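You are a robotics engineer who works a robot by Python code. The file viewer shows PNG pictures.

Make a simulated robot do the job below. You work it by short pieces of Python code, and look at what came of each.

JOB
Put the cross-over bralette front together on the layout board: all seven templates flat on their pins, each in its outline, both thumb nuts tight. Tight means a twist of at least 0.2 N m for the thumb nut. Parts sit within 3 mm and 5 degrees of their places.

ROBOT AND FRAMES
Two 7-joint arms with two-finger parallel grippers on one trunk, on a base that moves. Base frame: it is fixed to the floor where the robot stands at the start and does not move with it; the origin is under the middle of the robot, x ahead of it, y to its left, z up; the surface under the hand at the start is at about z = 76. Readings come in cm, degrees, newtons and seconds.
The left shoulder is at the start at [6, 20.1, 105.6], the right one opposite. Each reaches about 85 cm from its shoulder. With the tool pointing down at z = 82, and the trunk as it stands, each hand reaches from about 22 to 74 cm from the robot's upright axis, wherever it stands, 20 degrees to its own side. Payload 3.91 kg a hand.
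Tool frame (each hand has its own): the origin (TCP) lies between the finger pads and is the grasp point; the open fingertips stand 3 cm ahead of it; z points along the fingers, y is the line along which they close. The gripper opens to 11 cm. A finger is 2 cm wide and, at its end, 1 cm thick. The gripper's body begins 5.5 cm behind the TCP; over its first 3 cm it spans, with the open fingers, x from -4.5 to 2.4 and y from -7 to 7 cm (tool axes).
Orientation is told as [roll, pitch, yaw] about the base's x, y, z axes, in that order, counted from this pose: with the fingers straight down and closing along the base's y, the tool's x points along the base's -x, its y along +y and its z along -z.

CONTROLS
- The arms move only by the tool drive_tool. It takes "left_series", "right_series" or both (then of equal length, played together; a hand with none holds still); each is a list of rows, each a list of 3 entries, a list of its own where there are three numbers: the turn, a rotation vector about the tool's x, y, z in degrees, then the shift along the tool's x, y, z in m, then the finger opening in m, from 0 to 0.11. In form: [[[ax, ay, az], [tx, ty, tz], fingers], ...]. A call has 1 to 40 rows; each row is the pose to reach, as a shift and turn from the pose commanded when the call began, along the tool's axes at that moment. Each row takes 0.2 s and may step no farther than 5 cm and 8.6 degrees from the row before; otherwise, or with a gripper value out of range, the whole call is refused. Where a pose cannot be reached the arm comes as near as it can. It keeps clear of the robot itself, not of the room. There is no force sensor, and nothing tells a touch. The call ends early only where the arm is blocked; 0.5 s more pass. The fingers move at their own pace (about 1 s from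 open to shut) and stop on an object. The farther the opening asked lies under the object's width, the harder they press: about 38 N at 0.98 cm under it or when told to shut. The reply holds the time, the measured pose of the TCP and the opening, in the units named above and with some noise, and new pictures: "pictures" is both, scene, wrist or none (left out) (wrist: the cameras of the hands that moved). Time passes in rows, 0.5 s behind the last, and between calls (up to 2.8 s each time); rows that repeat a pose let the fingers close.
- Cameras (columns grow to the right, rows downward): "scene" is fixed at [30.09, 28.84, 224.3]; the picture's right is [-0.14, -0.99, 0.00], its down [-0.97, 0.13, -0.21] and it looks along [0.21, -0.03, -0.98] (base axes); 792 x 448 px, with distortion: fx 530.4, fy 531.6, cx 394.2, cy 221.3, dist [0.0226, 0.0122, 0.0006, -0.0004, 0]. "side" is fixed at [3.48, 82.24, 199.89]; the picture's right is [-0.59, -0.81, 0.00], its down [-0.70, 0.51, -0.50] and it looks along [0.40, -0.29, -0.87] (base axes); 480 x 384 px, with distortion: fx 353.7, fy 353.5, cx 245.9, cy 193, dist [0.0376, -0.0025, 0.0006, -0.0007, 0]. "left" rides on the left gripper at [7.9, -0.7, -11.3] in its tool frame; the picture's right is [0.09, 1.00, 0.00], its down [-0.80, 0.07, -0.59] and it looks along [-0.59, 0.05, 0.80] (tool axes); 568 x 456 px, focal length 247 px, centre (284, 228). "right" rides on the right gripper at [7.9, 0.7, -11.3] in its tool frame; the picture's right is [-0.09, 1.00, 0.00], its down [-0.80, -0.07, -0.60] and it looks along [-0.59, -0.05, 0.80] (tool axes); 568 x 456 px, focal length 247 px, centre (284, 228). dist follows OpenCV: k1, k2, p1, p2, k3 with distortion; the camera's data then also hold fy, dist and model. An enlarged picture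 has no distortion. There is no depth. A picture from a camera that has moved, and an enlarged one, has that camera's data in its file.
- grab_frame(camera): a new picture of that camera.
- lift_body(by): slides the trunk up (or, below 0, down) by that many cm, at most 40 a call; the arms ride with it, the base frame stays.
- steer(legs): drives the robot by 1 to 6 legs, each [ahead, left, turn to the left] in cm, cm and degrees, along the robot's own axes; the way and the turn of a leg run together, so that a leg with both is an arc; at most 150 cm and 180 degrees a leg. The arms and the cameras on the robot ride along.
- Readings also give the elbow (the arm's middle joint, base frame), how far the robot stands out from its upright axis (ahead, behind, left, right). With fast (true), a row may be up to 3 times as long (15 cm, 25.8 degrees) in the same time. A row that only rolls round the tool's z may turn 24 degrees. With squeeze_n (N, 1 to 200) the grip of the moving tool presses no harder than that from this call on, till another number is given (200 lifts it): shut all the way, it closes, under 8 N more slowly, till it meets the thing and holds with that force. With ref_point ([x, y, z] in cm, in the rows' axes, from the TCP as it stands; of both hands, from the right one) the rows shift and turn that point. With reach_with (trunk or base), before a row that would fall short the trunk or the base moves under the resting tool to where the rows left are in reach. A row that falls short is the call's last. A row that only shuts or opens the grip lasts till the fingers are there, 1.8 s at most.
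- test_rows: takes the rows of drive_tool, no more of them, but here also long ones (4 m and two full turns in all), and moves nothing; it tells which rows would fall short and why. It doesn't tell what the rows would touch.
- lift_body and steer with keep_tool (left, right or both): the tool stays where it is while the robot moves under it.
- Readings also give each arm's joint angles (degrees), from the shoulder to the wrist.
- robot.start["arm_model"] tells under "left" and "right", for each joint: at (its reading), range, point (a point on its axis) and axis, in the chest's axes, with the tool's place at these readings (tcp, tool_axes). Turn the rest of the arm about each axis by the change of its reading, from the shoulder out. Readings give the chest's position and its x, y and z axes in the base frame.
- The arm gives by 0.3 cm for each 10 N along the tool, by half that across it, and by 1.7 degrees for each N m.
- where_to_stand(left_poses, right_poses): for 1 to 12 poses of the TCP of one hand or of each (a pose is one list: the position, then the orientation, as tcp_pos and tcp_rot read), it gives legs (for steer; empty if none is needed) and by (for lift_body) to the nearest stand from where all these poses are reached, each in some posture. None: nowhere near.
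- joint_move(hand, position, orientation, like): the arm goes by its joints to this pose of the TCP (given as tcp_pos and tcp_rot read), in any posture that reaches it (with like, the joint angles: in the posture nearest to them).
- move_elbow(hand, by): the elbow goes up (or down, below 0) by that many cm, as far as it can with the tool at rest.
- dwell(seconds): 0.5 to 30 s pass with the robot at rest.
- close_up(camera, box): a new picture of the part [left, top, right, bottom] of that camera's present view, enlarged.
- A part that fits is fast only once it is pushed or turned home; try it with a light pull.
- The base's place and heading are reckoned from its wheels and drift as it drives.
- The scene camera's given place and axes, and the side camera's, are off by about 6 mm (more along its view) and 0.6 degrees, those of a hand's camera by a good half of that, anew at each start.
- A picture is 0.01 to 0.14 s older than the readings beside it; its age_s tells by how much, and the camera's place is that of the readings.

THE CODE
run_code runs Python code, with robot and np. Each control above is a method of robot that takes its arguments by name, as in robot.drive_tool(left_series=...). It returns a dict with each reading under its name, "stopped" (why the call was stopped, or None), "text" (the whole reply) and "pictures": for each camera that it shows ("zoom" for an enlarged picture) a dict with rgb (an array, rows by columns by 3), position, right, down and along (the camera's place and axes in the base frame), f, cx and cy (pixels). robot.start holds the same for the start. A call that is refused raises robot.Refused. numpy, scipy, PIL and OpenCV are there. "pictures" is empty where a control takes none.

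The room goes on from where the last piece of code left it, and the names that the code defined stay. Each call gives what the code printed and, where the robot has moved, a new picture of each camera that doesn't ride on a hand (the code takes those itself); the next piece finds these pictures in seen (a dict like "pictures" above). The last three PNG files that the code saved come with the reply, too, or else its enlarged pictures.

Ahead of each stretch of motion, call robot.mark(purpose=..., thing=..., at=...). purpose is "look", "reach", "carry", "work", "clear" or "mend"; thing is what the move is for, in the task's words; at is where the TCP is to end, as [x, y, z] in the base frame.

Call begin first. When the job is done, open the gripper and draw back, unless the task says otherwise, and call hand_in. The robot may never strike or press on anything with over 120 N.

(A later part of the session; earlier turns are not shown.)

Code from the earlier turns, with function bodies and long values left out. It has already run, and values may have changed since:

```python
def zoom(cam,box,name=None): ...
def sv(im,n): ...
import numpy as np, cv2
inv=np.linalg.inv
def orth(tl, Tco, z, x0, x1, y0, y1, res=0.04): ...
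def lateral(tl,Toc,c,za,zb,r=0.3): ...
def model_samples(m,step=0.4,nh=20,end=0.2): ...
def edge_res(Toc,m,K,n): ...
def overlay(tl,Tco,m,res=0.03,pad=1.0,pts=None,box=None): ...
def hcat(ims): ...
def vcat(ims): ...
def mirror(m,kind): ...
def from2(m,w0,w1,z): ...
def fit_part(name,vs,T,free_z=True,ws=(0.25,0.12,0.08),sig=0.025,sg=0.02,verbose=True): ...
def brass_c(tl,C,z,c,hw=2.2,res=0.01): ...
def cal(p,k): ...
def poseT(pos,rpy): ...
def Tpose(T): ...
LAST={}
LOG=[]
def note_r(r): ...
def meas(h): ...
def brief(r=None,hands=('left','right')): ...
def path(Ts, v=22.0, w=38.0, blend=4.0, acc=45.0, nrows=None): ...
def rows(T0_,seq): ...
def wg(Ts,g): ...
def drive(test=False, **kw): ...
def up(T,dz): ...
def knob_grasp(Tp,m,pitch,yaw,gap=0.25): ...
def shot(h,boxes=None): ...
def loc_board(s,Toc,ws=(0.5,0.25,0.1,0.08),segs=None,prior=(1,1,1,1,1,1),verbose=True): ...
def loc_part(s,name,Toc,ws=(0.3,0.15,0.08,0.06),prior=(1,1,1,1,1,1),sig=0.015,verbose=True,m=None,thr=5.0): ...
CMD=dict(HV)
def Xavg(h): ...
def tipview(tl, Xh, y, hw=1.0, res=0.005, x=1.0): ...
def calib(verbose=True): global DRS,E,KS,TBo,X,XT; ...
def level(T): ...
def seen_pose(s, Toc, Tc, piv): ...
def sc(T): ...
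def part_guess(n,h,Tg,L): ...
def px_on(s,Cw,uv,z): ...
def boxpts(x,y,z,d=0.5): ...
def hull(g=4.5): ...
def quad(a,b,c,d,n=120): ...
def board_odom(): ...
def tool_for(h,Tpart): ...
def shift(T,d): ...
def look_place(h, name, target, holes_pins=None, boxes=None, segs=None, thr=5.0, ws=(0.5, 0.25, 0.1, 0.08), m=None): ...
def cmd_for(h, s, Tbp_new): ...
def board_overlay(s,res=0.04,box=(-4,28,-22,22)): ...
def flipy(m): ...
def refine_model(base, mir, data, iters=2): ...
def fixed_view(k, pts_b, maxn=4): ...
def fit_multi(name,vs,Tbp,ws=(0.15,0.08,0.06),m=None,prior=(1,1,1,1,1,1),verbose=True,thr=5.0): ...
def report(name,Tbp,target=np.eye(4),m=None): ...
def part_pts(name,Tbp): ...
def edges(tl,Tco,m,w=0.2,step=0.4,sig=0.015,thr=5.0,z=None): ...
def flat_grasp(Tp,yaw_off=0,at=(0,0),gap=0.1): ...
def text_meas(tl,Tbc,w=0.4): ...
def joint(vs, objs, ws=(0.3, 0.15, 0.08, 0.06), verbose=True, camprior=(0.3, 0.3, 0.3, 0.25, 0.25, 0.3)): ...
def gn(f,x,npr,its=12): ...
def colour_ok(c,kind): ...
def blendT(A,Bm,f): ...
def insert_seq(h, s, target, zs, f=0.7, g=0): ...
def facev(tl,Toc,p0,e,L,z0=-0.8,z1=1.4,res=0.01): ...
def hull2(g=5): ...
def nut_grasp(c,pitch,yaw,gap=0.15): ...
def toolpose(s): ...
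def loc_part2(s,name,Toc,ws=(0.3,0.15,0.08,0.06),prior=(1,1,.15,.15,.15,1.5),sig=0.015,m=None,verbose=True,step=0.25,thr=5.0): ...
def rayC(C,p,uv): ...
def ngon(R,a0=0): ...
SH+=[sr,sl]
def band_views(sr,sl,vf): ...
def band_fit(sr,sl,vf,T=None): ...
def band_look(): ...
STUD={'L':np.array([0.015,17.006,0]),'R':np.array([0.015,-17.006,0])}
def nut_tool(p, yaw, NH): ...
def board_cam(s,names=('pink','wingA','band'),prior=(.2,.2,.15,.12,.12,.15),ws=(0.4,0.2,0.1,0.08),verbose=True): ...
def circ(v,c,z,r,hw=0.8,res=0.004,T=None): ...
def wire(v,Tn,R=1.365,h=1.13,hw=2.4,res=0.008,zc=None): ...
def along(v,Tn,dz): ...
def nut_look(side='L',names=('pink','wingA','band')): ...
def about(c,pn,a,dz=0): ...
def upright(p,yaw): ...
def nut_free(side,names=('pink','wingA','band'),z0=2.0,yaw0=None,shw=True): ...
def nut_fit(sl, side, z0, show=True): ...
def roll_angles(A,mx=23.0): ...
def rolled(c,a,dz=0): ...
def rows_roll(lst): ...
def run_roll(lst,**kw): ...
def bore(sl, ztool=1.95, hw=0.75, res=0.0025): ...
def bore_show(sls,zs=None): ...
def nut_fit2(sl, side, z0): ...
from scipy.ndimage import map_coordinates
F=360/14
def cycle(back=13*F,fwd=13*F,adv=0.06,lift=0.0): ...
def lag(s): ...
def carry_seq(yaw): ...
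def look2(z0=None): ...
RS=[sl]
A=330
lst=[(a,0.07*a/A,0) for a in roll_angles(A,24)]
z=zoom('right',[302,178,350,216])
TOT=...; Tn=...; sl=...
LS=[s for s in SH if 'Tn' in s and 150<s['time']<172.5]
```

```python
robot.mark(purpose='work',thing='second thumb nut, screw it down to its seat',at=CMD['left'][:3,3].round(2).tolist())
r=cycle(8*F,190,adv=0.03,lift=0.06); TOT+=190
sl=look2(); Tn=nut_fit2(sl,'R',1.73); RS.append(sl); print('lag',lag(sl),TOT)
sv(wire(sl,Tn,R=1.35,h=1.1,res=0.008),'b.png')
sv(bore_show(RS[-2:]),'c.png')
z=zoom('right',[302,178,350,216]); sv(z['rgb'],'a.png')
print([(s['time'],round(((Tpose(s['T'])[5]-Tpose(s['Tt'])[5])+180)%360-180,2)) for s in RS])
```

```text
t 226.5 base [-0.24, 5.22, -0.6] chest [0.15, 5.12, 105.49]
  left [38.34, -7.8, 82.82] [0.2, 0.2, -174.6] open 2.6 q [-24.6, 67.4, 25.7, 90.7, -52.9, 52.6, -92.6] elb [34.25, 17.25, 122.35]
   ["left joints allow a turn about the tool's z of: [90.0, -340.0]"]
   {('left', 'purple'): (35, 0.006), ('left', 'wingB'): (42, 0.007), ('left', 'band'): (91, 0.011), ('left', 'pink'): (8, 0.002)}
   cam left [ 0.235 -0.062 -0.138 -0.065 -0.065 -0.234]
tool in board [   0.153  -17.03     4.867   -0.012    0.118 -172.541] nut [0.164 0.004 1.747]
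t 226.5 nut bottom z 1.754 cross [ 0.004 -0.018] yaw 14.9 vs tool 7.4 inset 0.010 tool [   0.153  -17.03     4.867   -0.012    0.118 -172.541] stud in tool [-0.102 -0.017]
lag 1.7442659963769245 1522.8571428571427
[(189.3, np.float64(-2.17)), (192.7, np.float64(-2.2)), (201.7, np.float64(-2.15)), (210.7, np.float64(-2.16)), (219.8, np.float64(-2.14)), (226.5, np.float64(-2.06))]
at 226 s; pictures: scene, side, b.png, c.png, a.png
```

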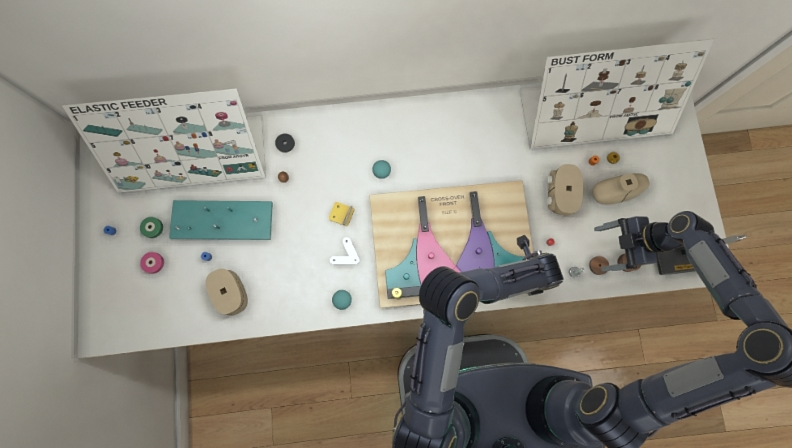

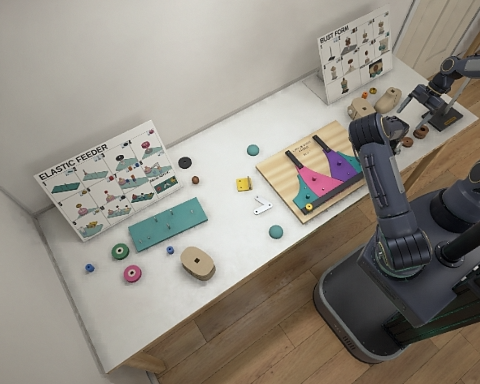

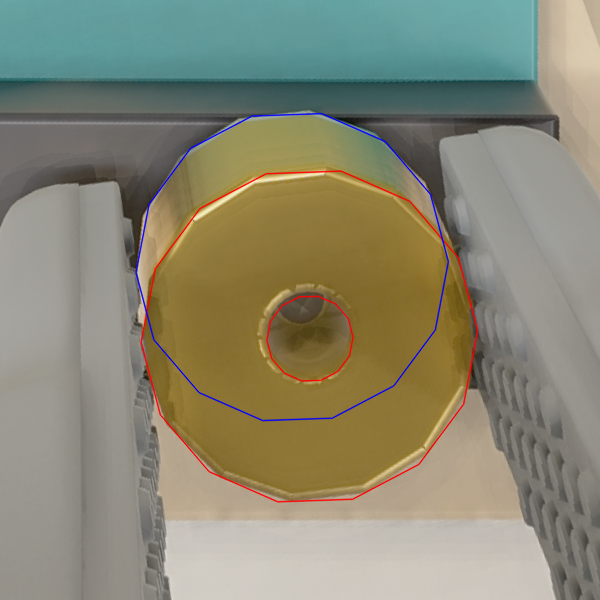

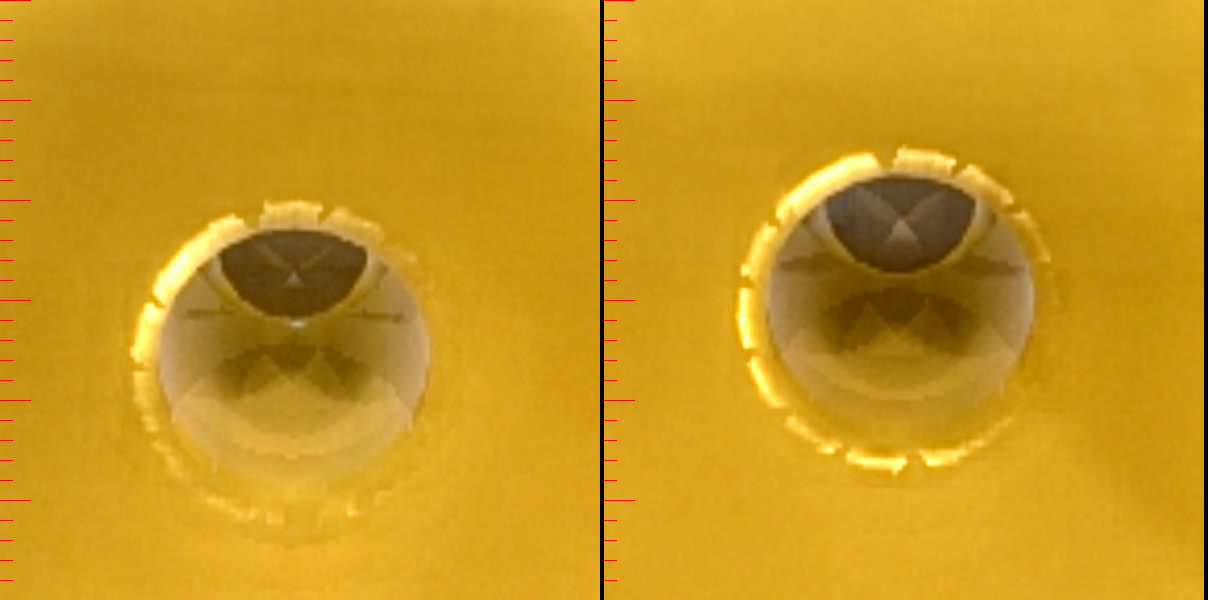

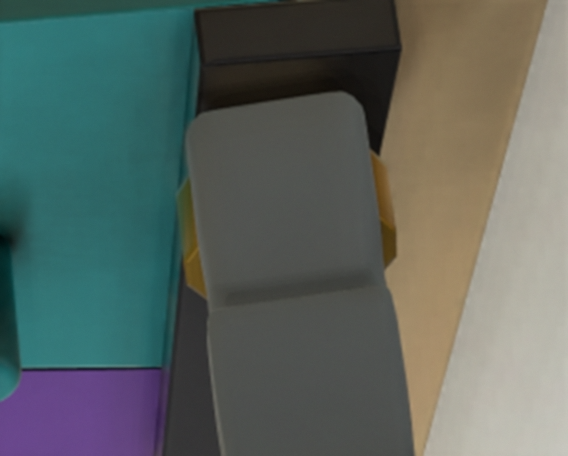

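```python
def depth(sl):
    im=bore(sl).astype(np.float32); g=im.sum(2); 
    br=(im[...,0]-im[...,2])/(im[...,0]+im[...,2]+20)
    gs=cv2.GaussianBlur(g,(0,0),1.5)
    return im,gs,br
ims=[]
for s in [LS[1],LS[2],LS[3],RS[-3],RS[-2],RS[-1]]:
    im,gs,br=depth(s)
    col=gs[:,285:312].mean(1); d=np.gradient(col)
    i0=100+np.argmin(d[100:300])
    seg=d[i0+55:i0+125]; i1=i0+55+np.argmax(seg)
    def sub(i): a,b,c=d[i-1],d[i],d[i+1]; return i+0.5*(a-c)/(a-2*b+c)
    print(s['time'],round(sub(i0),1),round(sub(i1),1),round(sub(i1)-sub(i0),1), 'cam above stud', (s['Tbc'][:3,3]-STUD['L' if s['time']<180 else 'R']).round(2), 'slope',np.hypot(*(s['Tbc'][:2,3]-STUD['L' if s['time']<180 else 'R'][:2]))/(s['Tbc'][2,3]-2.6))
for r_ in LOG[-14:]:
    print({k:r_[k] for k in ('time','left_tcp_rot','left_opening') if k in r_} if isinstance(r_,dict) else r_)
```

```text
161.6 234.4 330.3 95.9 cam above stud [ 6.83  4.35 16.23] slope 0.594092007539792
170.8 149.9 268.0 118.1 cam above stud [ 6.63  4.29 16.2 ] slope 0.5804546503087218
171.9 199.9 301.1 101.3 cam above stud [ 7.22  3.47 16.26] slope 0.5864434912973363
210.7 201.2 271.6 70.5 cam above stud [ 7.94 -0.18 16.25] slope 0.5819188025583706
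219.8 229.5 318.7 89.2 cam above stud [ 8.   -0.19 16.14] slope 0.5911011177718762
226.5 173.8 272.6 98.8 cam above stud [ 7.75  1.91 16.27] slope 0.5840171833878542
{'time': 170.8, 'left_tcp_rot': [0.1, 0.2, -155.4], 'left_opening': 2.55}
{'time': 171.9, 'left_tcp_rot': [0.3, 0.2, -162.8], 'left_opening': 2.59}
{'time': 173.7, 'left_tcp_rot': [0.2, 0.0, -151.7], 'left_opening': 4.99}
{'time': 177.7, 'left_tcp_rot': [-0.1, 0.1, -45.5], 'left_opening': 4.99}
{'time': 179.8, 'left_tcp_rot': [0.1, -0.1, -45.4], 'left_opening': 2.54}
{'time': 186.6, 'left_tcp_rot': [-0.1, 0.0, 140.0], 'left_opening': 2.54}
{'time': 187.8, 'left_tcp_rot': [-0.1, 0.0, 140.0], 'left_opening': 2.54}
{'time': 188.5, 'left_tcp_rot': [-0.1, 0.0, 140.0], 'left_opening': 2.54}
{'time': 189.3, 'left_tcp_rot': [-0.1, 0.0, 140.0], 'left_opening': 2.54}
{'time': 192.7, 'left_tcp_rot': [0.2, 0.4, 170.2], 'left_opening': 2.5}
{'time': 201.7, 'left_tcp_rot': [0.2, 0.3, 170.0], 'left_opening': 2.5}
{'time': 210.7, 'left_tcp_rot': [0.3, 0.3, 169.7], 'left_opening': 2.5}
{'time': 219.8, 'left_tcp_rot': [0.2, 0.3, 169.8], 'left_opening': 2.5}
{'time': 226.5, 'left_tcp_rot': [0.2, 0.2, -174.6], 'left_opening': 2.6}
at 226 s; pictures: none, as the robot has not moved
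```

```python
robot.mark(purpose='work',thing='second thumb nut, final twist to tighten',at=CMD['left'][:3,3].round(2).tolist())
r=run_roll([(0,0,0),(3.5,0,0),(7,0,0)],squeeze_n=28); TOT+=7
print('cmd yaw',Tpose(CMD['left'])[5],'read',LAST['left_tcp_rot'])
sl=look2(); Tn=nut_fit2(sl,'R',1.73); RS.append(sl); print('lag',lag(sl),TOT)
sv(wire(sl,Tn,R=1.35,h=1.1,res=0.008),'b.png')
sv(bore_show(RS[-2:]),'c.png')
```

```text
t 227.6 base [-0.24, 5.22, -0.6] chest [0.15, 5.12, 105.48]
  left [38.25, -7.74, 82.98] [0.3, 0.3, 178.0] open 2.56 q [-23.8, 67.7, 26.9, 90.9, -54.2, 53.2, -99.0] elb [34.61, 17.16, 122.13]
   ["left joints allow a turn about the tool's z of: [80.0, -350.0]"]
cmd yaw 178.71428571428592 read [0.3, 0.3, 178.0]
   {('left', 'purple'): (36, 0.007), ('left', 'wingB'): (31, 0.005), ('left', 'band'): (97, 0.007), ('left', 'pink'): (9, 0.002)}
   cam left [ 0.189 -0.125 -0.073 -0.058  0.004 -0.263]
tool in board [   0.077  -17.031    4.871    0.099    0.189 -179.787] nut [ 0.092 -0.011  1.751]
t 227.6 nut bottom z 1.773 cross [ 0.001 -0.006] yaw 5.9 vs tool 5.7 inset 0.008 tool [   0.077  -17.031    4.871    0.099    0.189 -179.787] stud in tool [-0.03  -0.011]
lag 1.4986413808205725 1529.8571428571427
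at 228 s; pictures: scene, side, b.png, c.png
```

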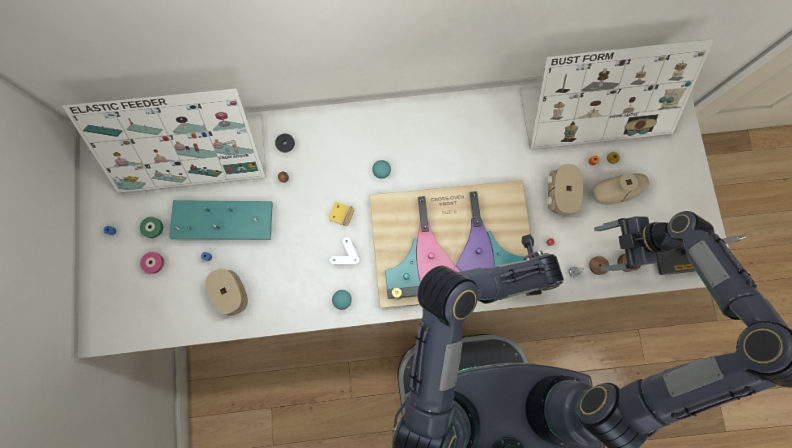

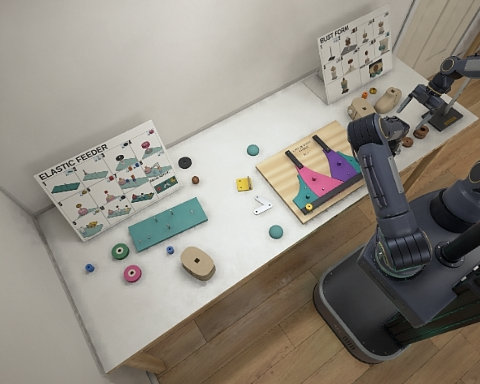

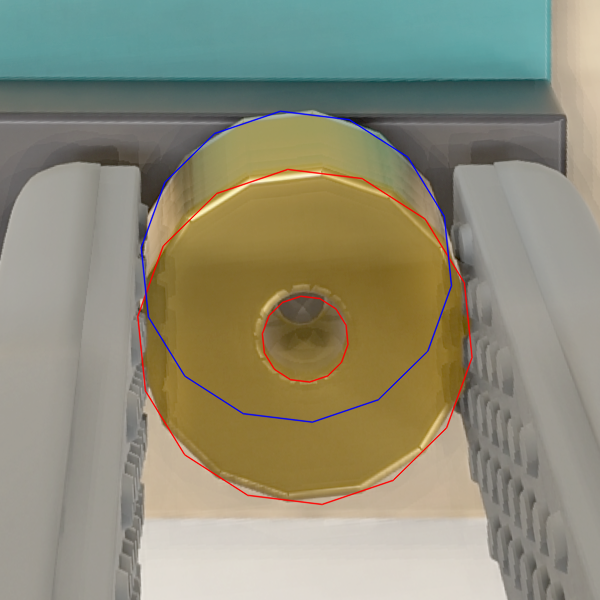

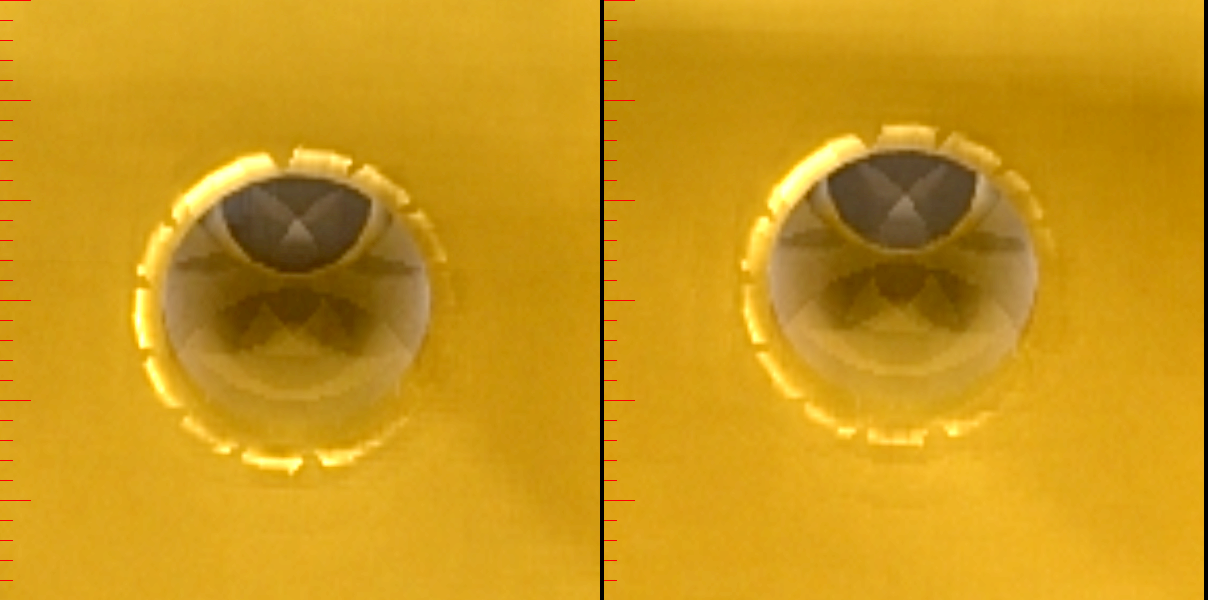

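```python
robot.mark(purpose='work',thing='second thumb nut, final twist to tighten',at=CMD['left'][:3,3].round(2).tolist())
r=run_roll([(1.75,0,0),(3.5,0,0)],squeeze_n=34); TOT+=3.5
print('cmd yaw',Tpose(CMD['left'])[5],'read',LAST['left_tcp_rot'],LAST['chest axes'])
sl=look2(); Tn=nut_fit2(sl,'R',1.73); RS.append(sl); print('lag',lag(sl),TOT)
sv(hcat([wire(s,RS[-3]['Tn'],R=1.35,h=1.1,res=0.008) for s in RS[-2:]]),'b.png')
sv(bore_show(RS[-2:]),'c.png')
z=zoom('left',[239,150,334,226]); sv(z['rgb'],'a.png')
```

```text
t 228.5 base [-0.25, 5.22, -0.6] chest [0.15, 5.11, 105.48]
  left [38.27, -7.74, 82.99] [0.2, -0.1, 175.0] open 2.5 q [-23.4, 68.0, 27.6, 90.6, -54.4, 53.8, -102.2] elb [35.0, 17.68, 121.7]
   ["left joints allow a turn about the tool's z of: [80.0, -350.0]"]
cmd yaw 175.21428571428592 read [0.2, -0.1, 175.0] [[0.9999, -0.013, -0.002], [0.013, 0.9999, 0.0017], [0.002, -0.0018, 1.0]]
   {('left', 'purple'): (38, 0.007), ('left', 'wingB'): (30, 0.003), ('left', 'band'): (101, 0.01), ('left', 'pink'): (10, 0.003)}
   cam left [ 0.252 -0.182 -0.113 -0.049  0.025 -0.219]
tool in board [  0.1   -17.034   4.877   0.042  -0.113 177.149] nut [ 0.098 -0.014  1.757]
t 228.5 nut bottom z 1.770 cross [ 0.    -0.008] yaw 2.7 vs tool 5.5 inset 0.009 tool [  0.1   -17.034   4.877   0.042  -0.113 177.149] stud in tool [-0.04  -0.008]
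lag 1.934667836325076 1533.3571428571427
at 229 s; pictures: scene, side, b.png, c.png, a.png
```

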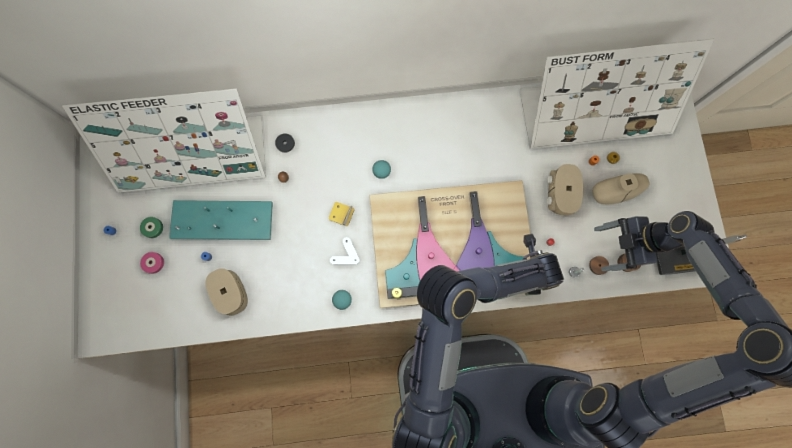

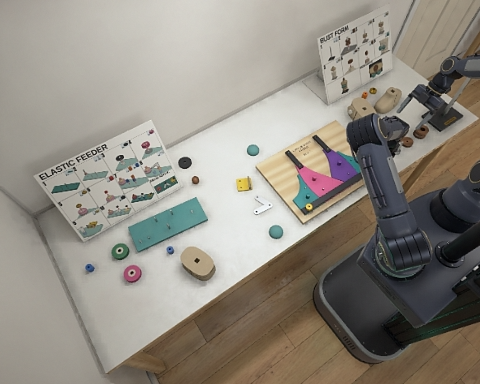

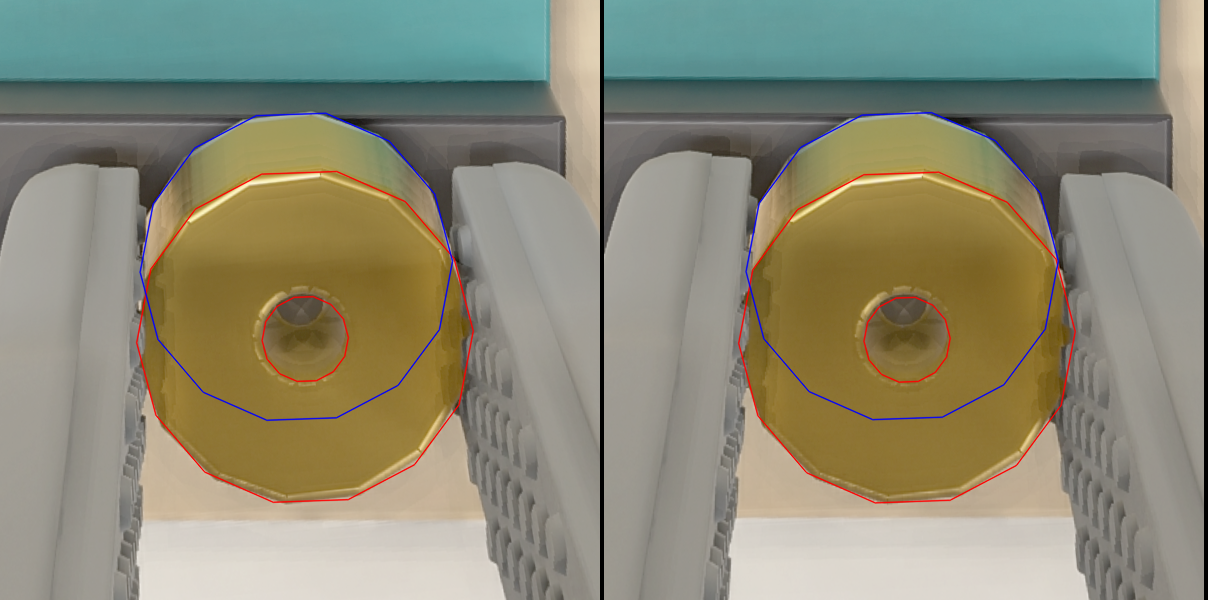

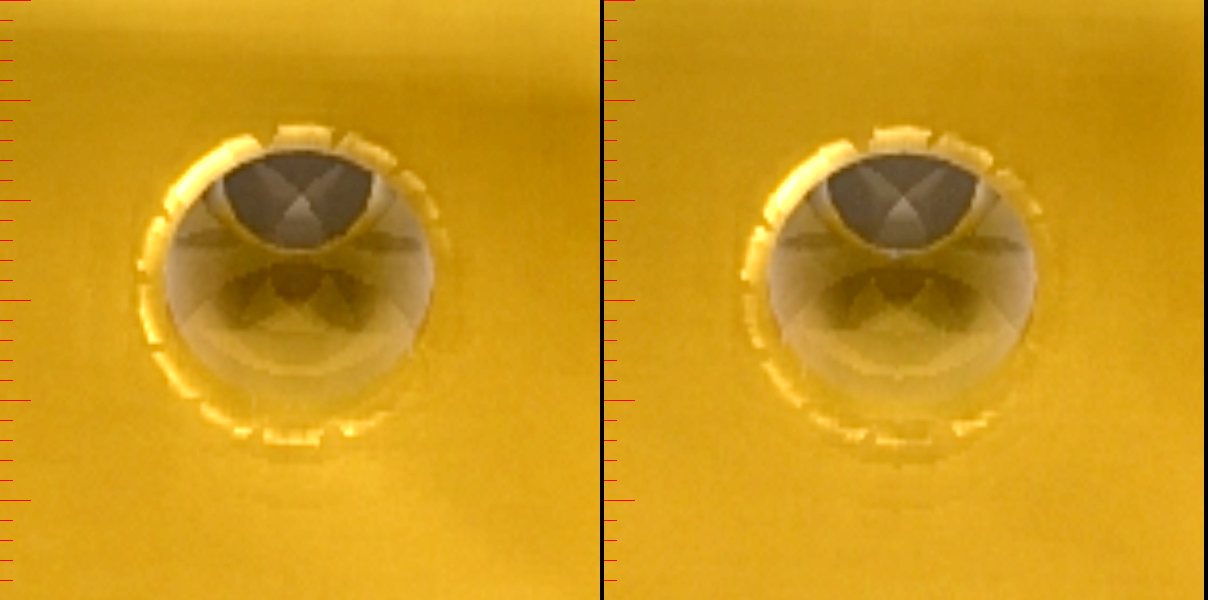

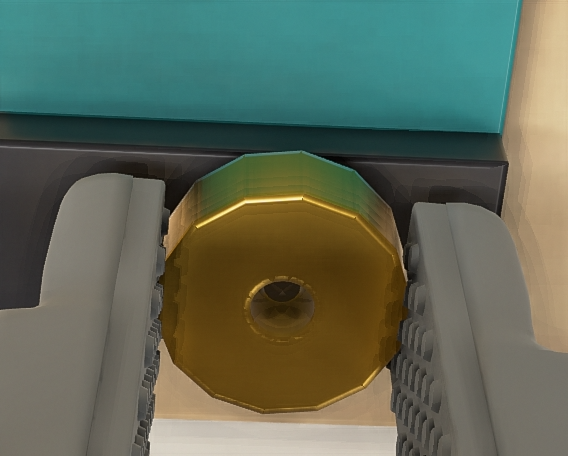

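```python
robot.mark(purpose='work',thing='second thumb nut, final twist to tighten',at=CMD['left'][:3,3].round(2).tolist())
r=run_roll([(4.5,0,0),(9,0,0),(13,0,0)],squeeze_n=34); TOT+=13
print('cmd yaw',Tpose(CMD['left'])[5],'read',LAST['left_tcp_rot'],LAST['chest axes'])
sl=look2(); Tn=nut_fit2(sl,'R',1.73); RS.append(sl); print('lag',lag(sl),TOT)
sv(hcat([wire(s,RS[5]['Tn'],R=1.35,h=1.1,res=0.008) for s in RS[-2:]]),'b.png')
sv(bore_show(RS[-2:]),'c.png')
z=zoom('left',[239,150,334,226]); sv(z['rgb'],'a.png')
```

```text
t 229.5 base [-0.24, 5.22, -0.6] chest [0.16, 5.11, 105.48]
  left [38.29, -7.73, 82.99] [0.3, 0.2, 162.3] open 2.46 q [-22.0, 68.6, 29.5, 90.7, -56.4, 54.9, -113.8] elb [35.27, 18.02, 121.21]
   ["left joints allow a turn about the tool's z of: [60.0, -360.0]"]
cmd yaw 162.21428571428592 read [0.3, 0.2, 162.3] [[0.9999, -0.0129, -0.0021], [0.0129, 0.9999, 0.0018], [0.0021, -0.0018, 1.0]]
   {('left', 'purple'): (43, 0.007), ('left', 'wingB'): (38, 0.028), ('left', 'band'): (123, 0.006), ('left', 'pink'): (14, 0.005)}
   cam left [ 0.11  -0.261 -0.055 -0.059  0.013 -0.284]
tool in board [  0.078 -17.004   4.801   0.173   0.061 164.533] nut [ 0.082 -0.005  1.681]
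t 229.5 nut bottom z 1.744 cross [0.003 0.023] yaw 8.1 vs tool -2.1 inset 0.024 tool [  0.078 -17.004   4.801   0.173   0.061 164.533] stud in tool [-0.019  0.019]
lag 2.3192092414241756 1546.3571428571427
at 230 s; pictures: scene, side, b.png, c.png, a.png
```

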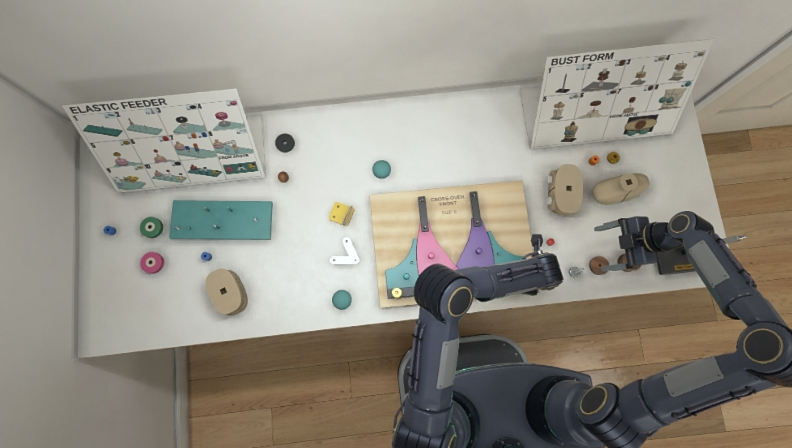

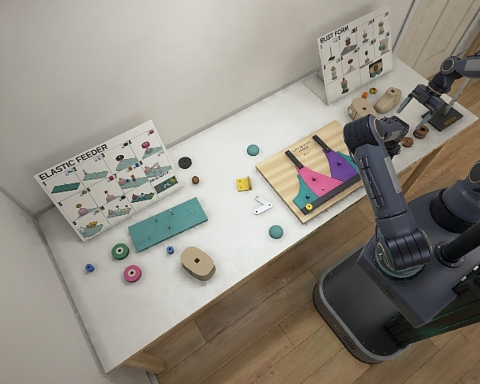

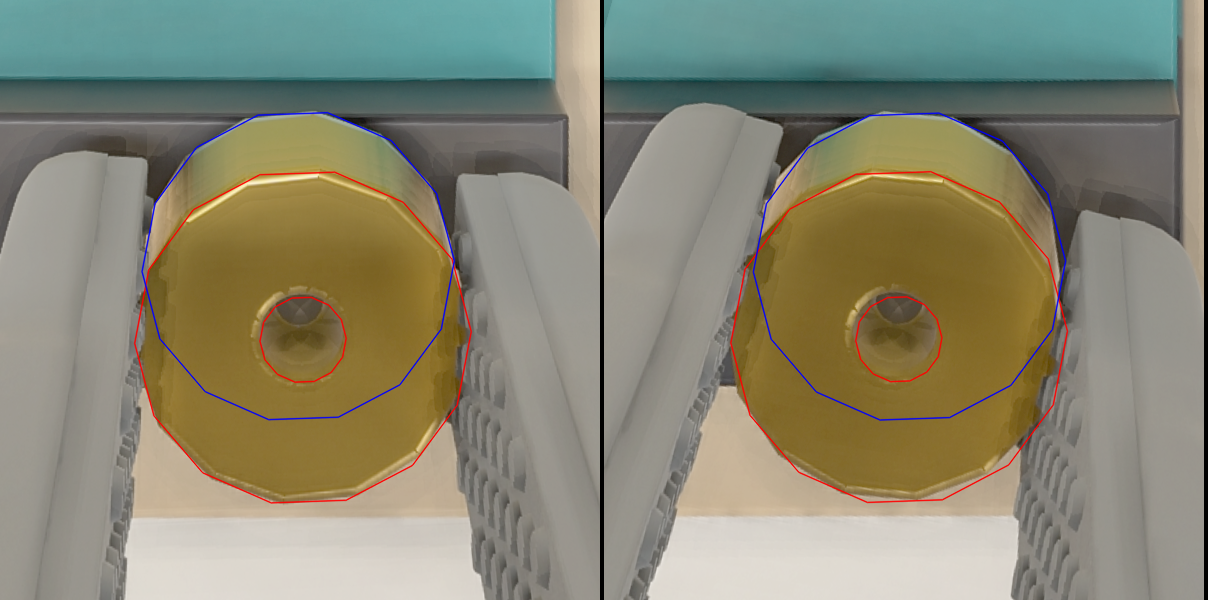

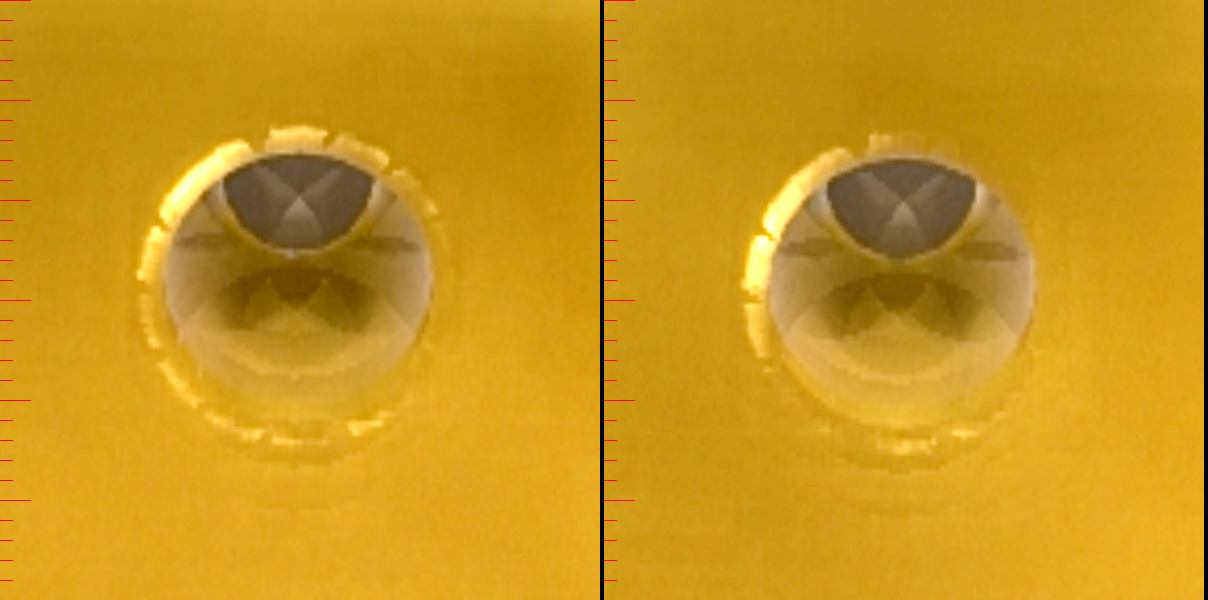

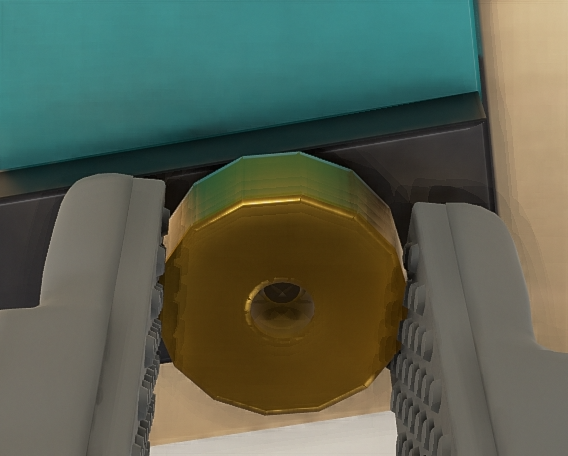

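```python
def dep(s):
    im,gs,br=depth(s); col=gs[:,285:312].mean(1); d=np.gradient(col)
    i0=120+np.argmin(d[120:300]); 
    if s['time']==170.8: i0=160+np.argmin(d[160:175])
    i1=i0+55+np.argmax(d[i0+55:i0+115])
    def sub(i): a,b,c=d[i-1],d[i],d[i+1]; return i+0.5*(a-c)/(a-2*b+c)
    sd='L' if s['time']<180 else 'R'
    slope=np.hypot(*(s['Tbc'][:2,3]-STUD[sd][:2]))/(s['Tbc'][2,3]-2.6)
    return round(sub(i0),1), round(sub(i1)-sub(i0),1), round(sub(i1)-sub(i0)+0.5*(slope-0.585)/0.0025,1)
def unwrap(s,z):
    sd='L' if s['time']<180 else 'R'; c=STUD[sd]
    R=orth(s['tl'][:3],inv(s['Tbc']),z+1.1,c[0]-2,c[0]+2,c[1]-2,c[1]+2,0.004).astype(np.float32)
    o=s['Tbc'][:2,3]-c[:2]; a0=np.degrees(np.arctan2(o[1],o[0]))
    return R,a0
rowsim=[]
for s in LS[1:]+RS[3:]:
    print(s['time'],dep(s),'z %.3f'%s['Tn'][2,3],'tool yaw %.2f'%Tpose(s['Tt'])[5],'tool z %.2f'%s['Tt'][2,3])
    R,a0=unwrap(s,s['Tn'][2,3])
    ac=30 if s['time']<180 else 0
    A_=np.radians(ac+np.arange(50,-50,-0.1)); r_=np.arange(1.45,1.15,-0.004)
    xx=r_[:,None]*np.cos(A_); yy=r_[:,None]*np.sin(A_)
    im=np.stack([map_coordinates(R[...,k],[(2-xx)/0.004,(2-yy)/0.004],order=1) for k in range(3)],-1)
    im=np.clip(im*1.4,0,255).astype(np.uint8).copy()
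    for x in range(0,1000,100): cv2.line(im,(x,0),(x,10),(255,0,0),1)
    cv2.putText(im,str(s['time']),(5,60),0,0.6,(255,255,255),2)
    rowsim.append(im)
sv(vcat(rowsim),'a.png')
```

```text
161.6 (np.float64(234.4), np.float64(95.9), np.float64(97.7)) z 1.780 tool yaw -153.87 tool z 4.84
170.8 (np.float64(164.3), np.float64(103.7), np.float64(102.8)) z 1.747 tool yaw -153.21 tool z 4.81
171.9 (np.float64(199.9), np.float64(101.3), np.float64(101.6)) z 1.789 tool yaw -160.80 tool z 4.87
210.7 (np.float64(201.2), np.float64(70.5), np.float64(69.9)) z 1.863 tool yaw 171.86 tool z 4.84
219.8 (np.float64(229.5), np.float64(89.2), np.float64(90.4)) z 1.769 tool yaw 171.94 tool z 4.72
226.5 (np.float64(173.8), np.float64(98.8), np.float64(98.6)) z 1.754 tool yaw -172.54 tool z 4.87
227.6 (np.float64(149.4), np.float64(99.1), np.float64(97.6)) z 1.773 tool yaw -179.79 tool z 4.87
228.5 (np.float64(153.6), np.float64(95.1), np.float64(95.0)) z 1.770 tool yaw 177.15 tool z 4.88
229.5 (np.float64(158.5), np.float64(99.4), np.float64(99.0)) z 1.744 tool yaw 164.53 tool z 4.80
at 230 s; pictures: a.png
```

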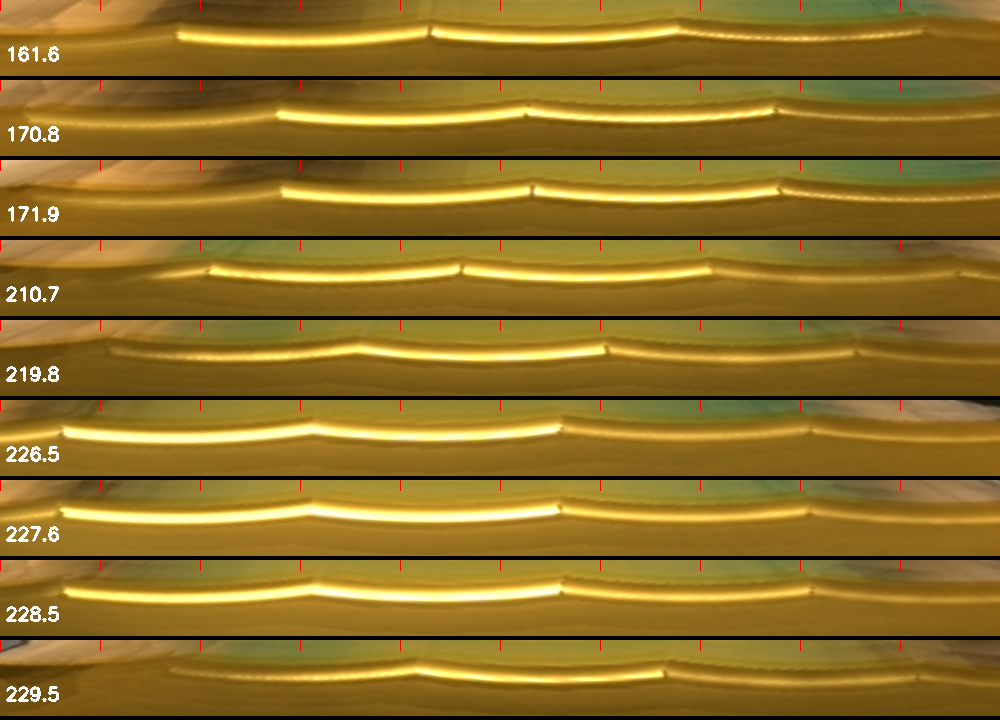

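```python
robot.mark(purpose='work',thing='second thumb nut, tighten it',at=CMD['left'][:3,3].round(2).tolist())
r=run_roll([(8,0.005,0),(20,0.01,0),(32,0.015,0),(38,0.02,0)],squeeze_n=34); TOT+=38
print('cmd yaw',Tpose(CMD['left'])[5],'read',LAST['left_tcp_rot'])
sl=look2(); Tn=nut_fit2(sl,'R',1.73); RS.append(sl); print('lag',lag(sl),TOT,dep(sl))
def strip(ss,ac=0):
    rowsim=[]
    for s in ss:
        R,a0=unwrap(s,1.75)
        A_=np.radians(ac+np.arange(50,-50,-0.1)); r_=np.arange(1.45,1.15,-0.004)
        xx=r_[:,None]*np.cos(A_); yy=r_[:,None]*np.sin(A_)
        im=np.stack([map_coordinates(R[...,k],[(2-xx)/0.004,(2-yy)/0.004],order=1) for k in range(3)],-1)
        im=np.clip(im*1.4,0,255).astype(np.uint8).copy()
        for x in range(0,1000,100): cv2.line(im,(x,0),(x,10),(255,0,0),1)
        cv2.putText(im,str(s['time']),(5,60),0,0.6,(255,255,255),2)
        rowsim.append(im)
    return vcat(rowsim)
sv(strip(RS[-3:],-20),'b.png')
sv(bore_show(RS[-2:]),'c.png')
z=zoom('left',[239,150,334,226]); sv(z['rgb'],'a.png')
```

```text
t 230.7 base [-0.24, 5.22, -0.6] chest [0.15, 5.12, 105.48]
  left [38.29, -7.7, 82.99] [0.2, 0.4, 124.6] open 2.49 q [-18.0, 71.0, 35.7, 90.9, -62.7, 58.9, -148.4] elb [36.7, 19.46, 119.28]
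   ["left joints allow a turn about the tool's z of: [30.0, -360.0]"]
cmd yaw 124.21428571428592 read [0.2, 0.4, 124.6]
   {('left', 'purple'): (75, 0.005), ('left', 'wingB'): (71, 0.013), ('left', 'band'): (28, 0.013), ('left', 'pink'): (43, 0.008)}
   cam left [ 0.003 -0.222 -0.146 -0.041  0.092 -0.288]
tool in board [  0.071 -17.023   4.823   0.039   0.336 126.887] nut [ 0.061 -0.062  1.703]
t 230.7 nut bottom z 1.737 cross [0.016 0.015] yaw 25.6 vs tool 1.6 inset 0.019 tool [  0.071 -17.023   4.823   0.039   0.336 126.887] stud in tool [-0.022  0.012]
lag 2.6730486398664084 1584.3571428571427 (np.float64(258.6), np.float64(110.6), np.float64(108.7))
at 231 s; pictures: scene, side, b.png, c.png, a.png
```

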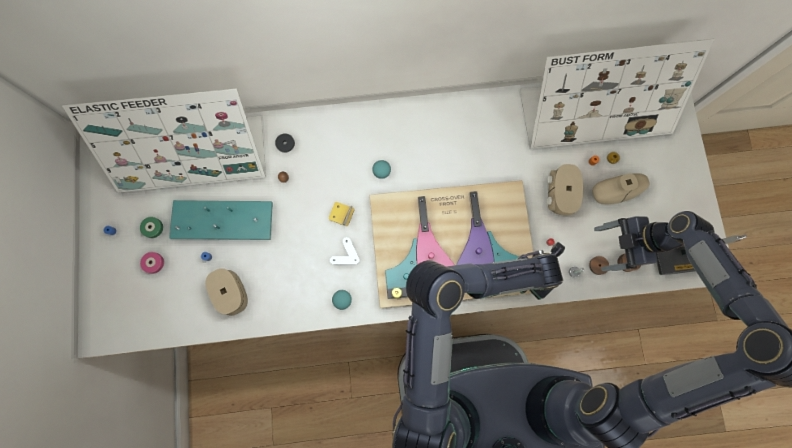

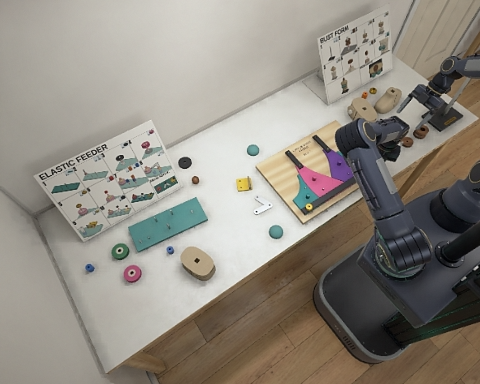

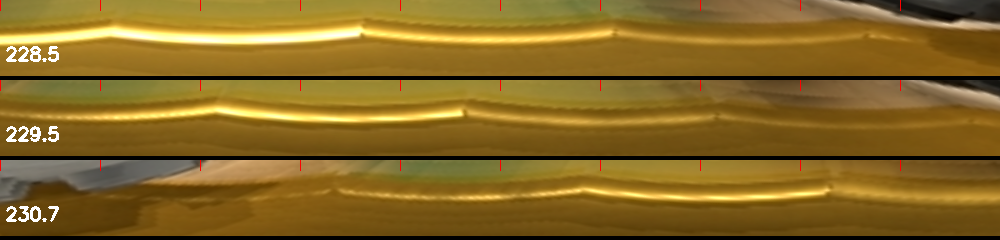

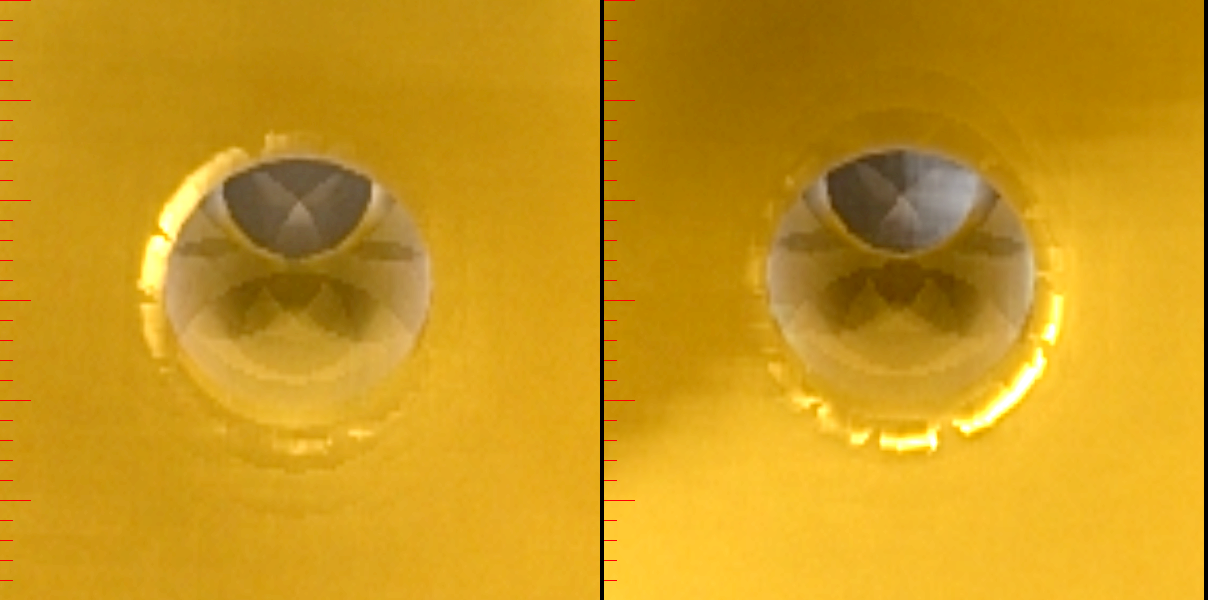

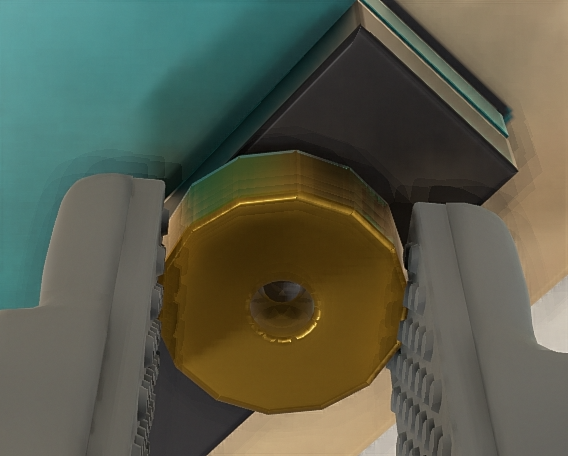

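```python
robot.mark(purpose='work',thing='second thumb nut, tighten it',at=CMD['left'][:3,3].round(2).tolist())
r=run_roll([(5,0,0),(11,0,0),(15,0,0)],squeeze_n=34); TOT+=15
print('cmd yaw',Tpose(CMD['left'])[5],'read',LAST['left_tcp_rot'])
sl=look2(); Tn=nut_fit2(sl,'R',1.73); RS.append(sl); print('lag',lag(sl),TOT)
sv(strip(RS[-3:],-45),'b.png')
sv(bore_show(RS[-2:]),'c.png')
z=zoom('left',[239,150,334,226]); sv(z['rgb'],'a.png')
```

```text
t 231.6 base [-0.24, 5.22, -0.6] chest [0.18, 5.14, 105.48]
  left [38.29, -7.69, 82.98] [0.0, 0.4, 109.6] open 2.49 q [-16.9, 71.7, 37.4, 90.9, -64.3, 60.2, -162.6] elb [36.79, 19.81, 118.6]
   ["left joints allow a turn about the tool's z of: [10.0, -360.0]"]
cmd yaw 109.21428571428592 read [0.0, 0.4, 109.6]
   {('left', 'purple'): (70, 0.003), ('left', 'wingB'): (76, 0.01), ('left', 'band'): (16, 0.005), ('left', 'pink'): (28, 0.027)}
   cam left [-0.01  -0.253 -0.086 -0.017  0.075 -0.324]
tool in board [  0.049 -17.021   4.801  -0.183   0.37  111.837] nut [ 0.033 -0.067  1.681]
t 231.6 nut bottom z 1.727 cross [0.017 0.009] yaw 10.1 vs tool 1.1 inset 0.024 tool [  0.049 -17.021   4.801  -0.183   0.37  111.837] stud in tool [-0.01   0.004]
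lag 2.6227198122709297 1599.3571428571427
at 232 s; pictures: scene, side, b.png, c.png, a.png
```

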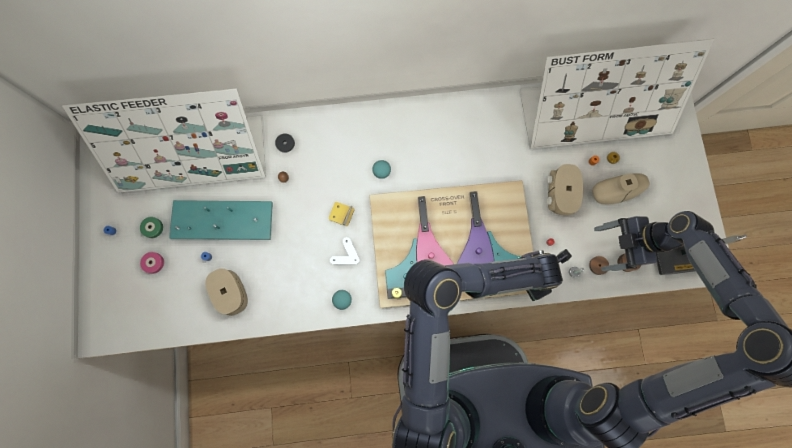

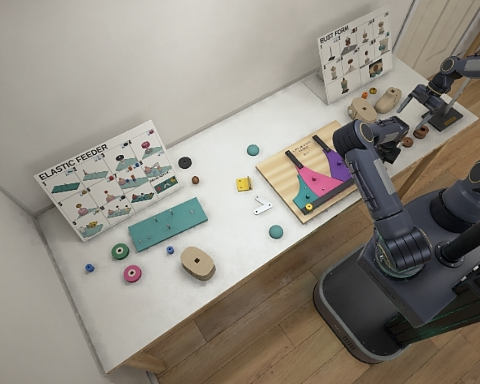

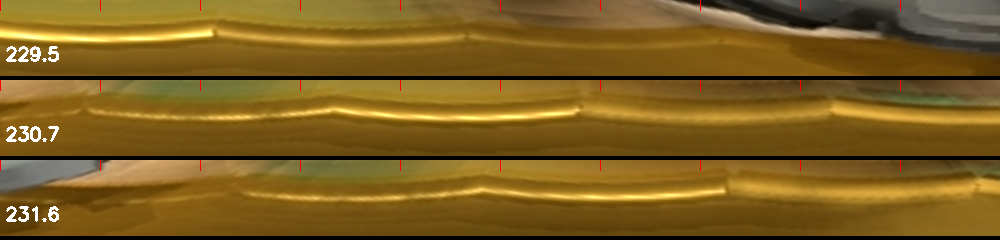

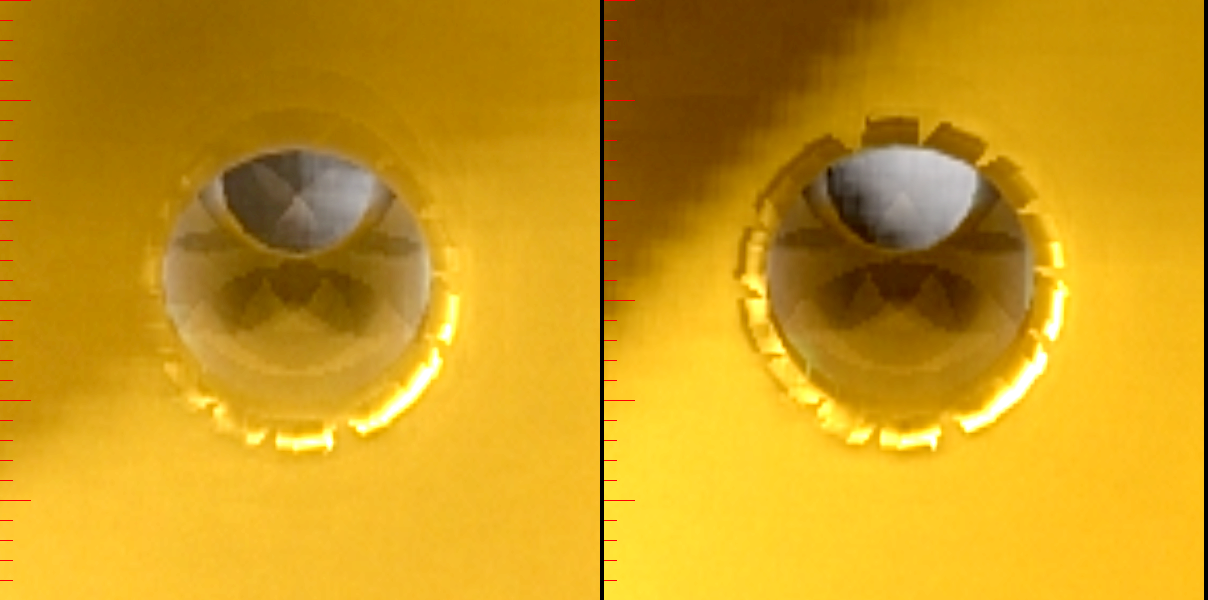

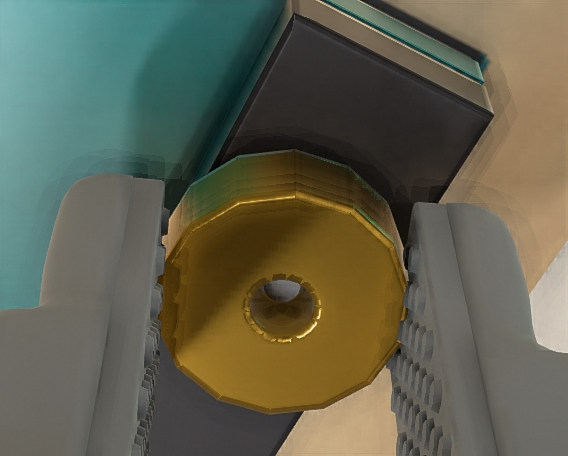

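```python
robot.mark(purpose='work',thing='second thumb nut, tighten it',at=CMD['left'][:3,3].round(2).tolist())
r=run_roll([(0,0,4.0)])
print('cmd yaw',Tpose(CMD['left'])[5],'read',LAST['left_tcp_rot'])
sl=look2(); Tn=nut_fit2(sl,'R',1.73); RS.append(sl); print('lag',lag(sl),TOT)
sv(strip(RS[-2:],-55),'b.png')
sv(bore_show(RS[-2:]),'c.png')
z=zoom('right',[302,178,350,216]); sv(z['rgb'],'a.png')
```

```text
t 232.5 base [-0.25, 5.22, -0.6] chest [0.14, 5.16, 105.48]
  left [38.0, -7.7, 82.86] [-0.1, 0.3, 109.0] open 4.01 q [-16.9, 71.7, 37.5, 91.1, -64.3, 60.3, -163.1] elb [37.17, 19.76, 118.77]
   ["left joints allow a turn about the tool's z of: [10.0, -360.0]"]
cmd yaw 109.21428571428592 read [-0.1, 0.3, 109.0]
   {('left', 'purple'): (66, 0.004), ('left', 'wingB'): (69, 0.009), ('left', 'band'): (21, 0.006), ('left', 'pink'): (27, 0.034)}
   cam left [-0.177 -0.228 -0.167 -0.029  0.049 -0.203]
tool in board [ -0.062 -16.97    4.854  -0.122   0.271 111.186] nut [-0.084 -0.012  1.734]
t 232.5 nut bottom z 1.710 cross [0.009 0.005] yaw 7.4 vs tool -0.9 inset 0.023 tool [ -0.062 -16.97    4.854  -0.122   0.271 111.186] stud in tool [ 0.082 -0.084]
lag 1.971549953032138 1599.3571428571427
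at 233 s; pictures: scene, side, b.png, c.png, a.png
```

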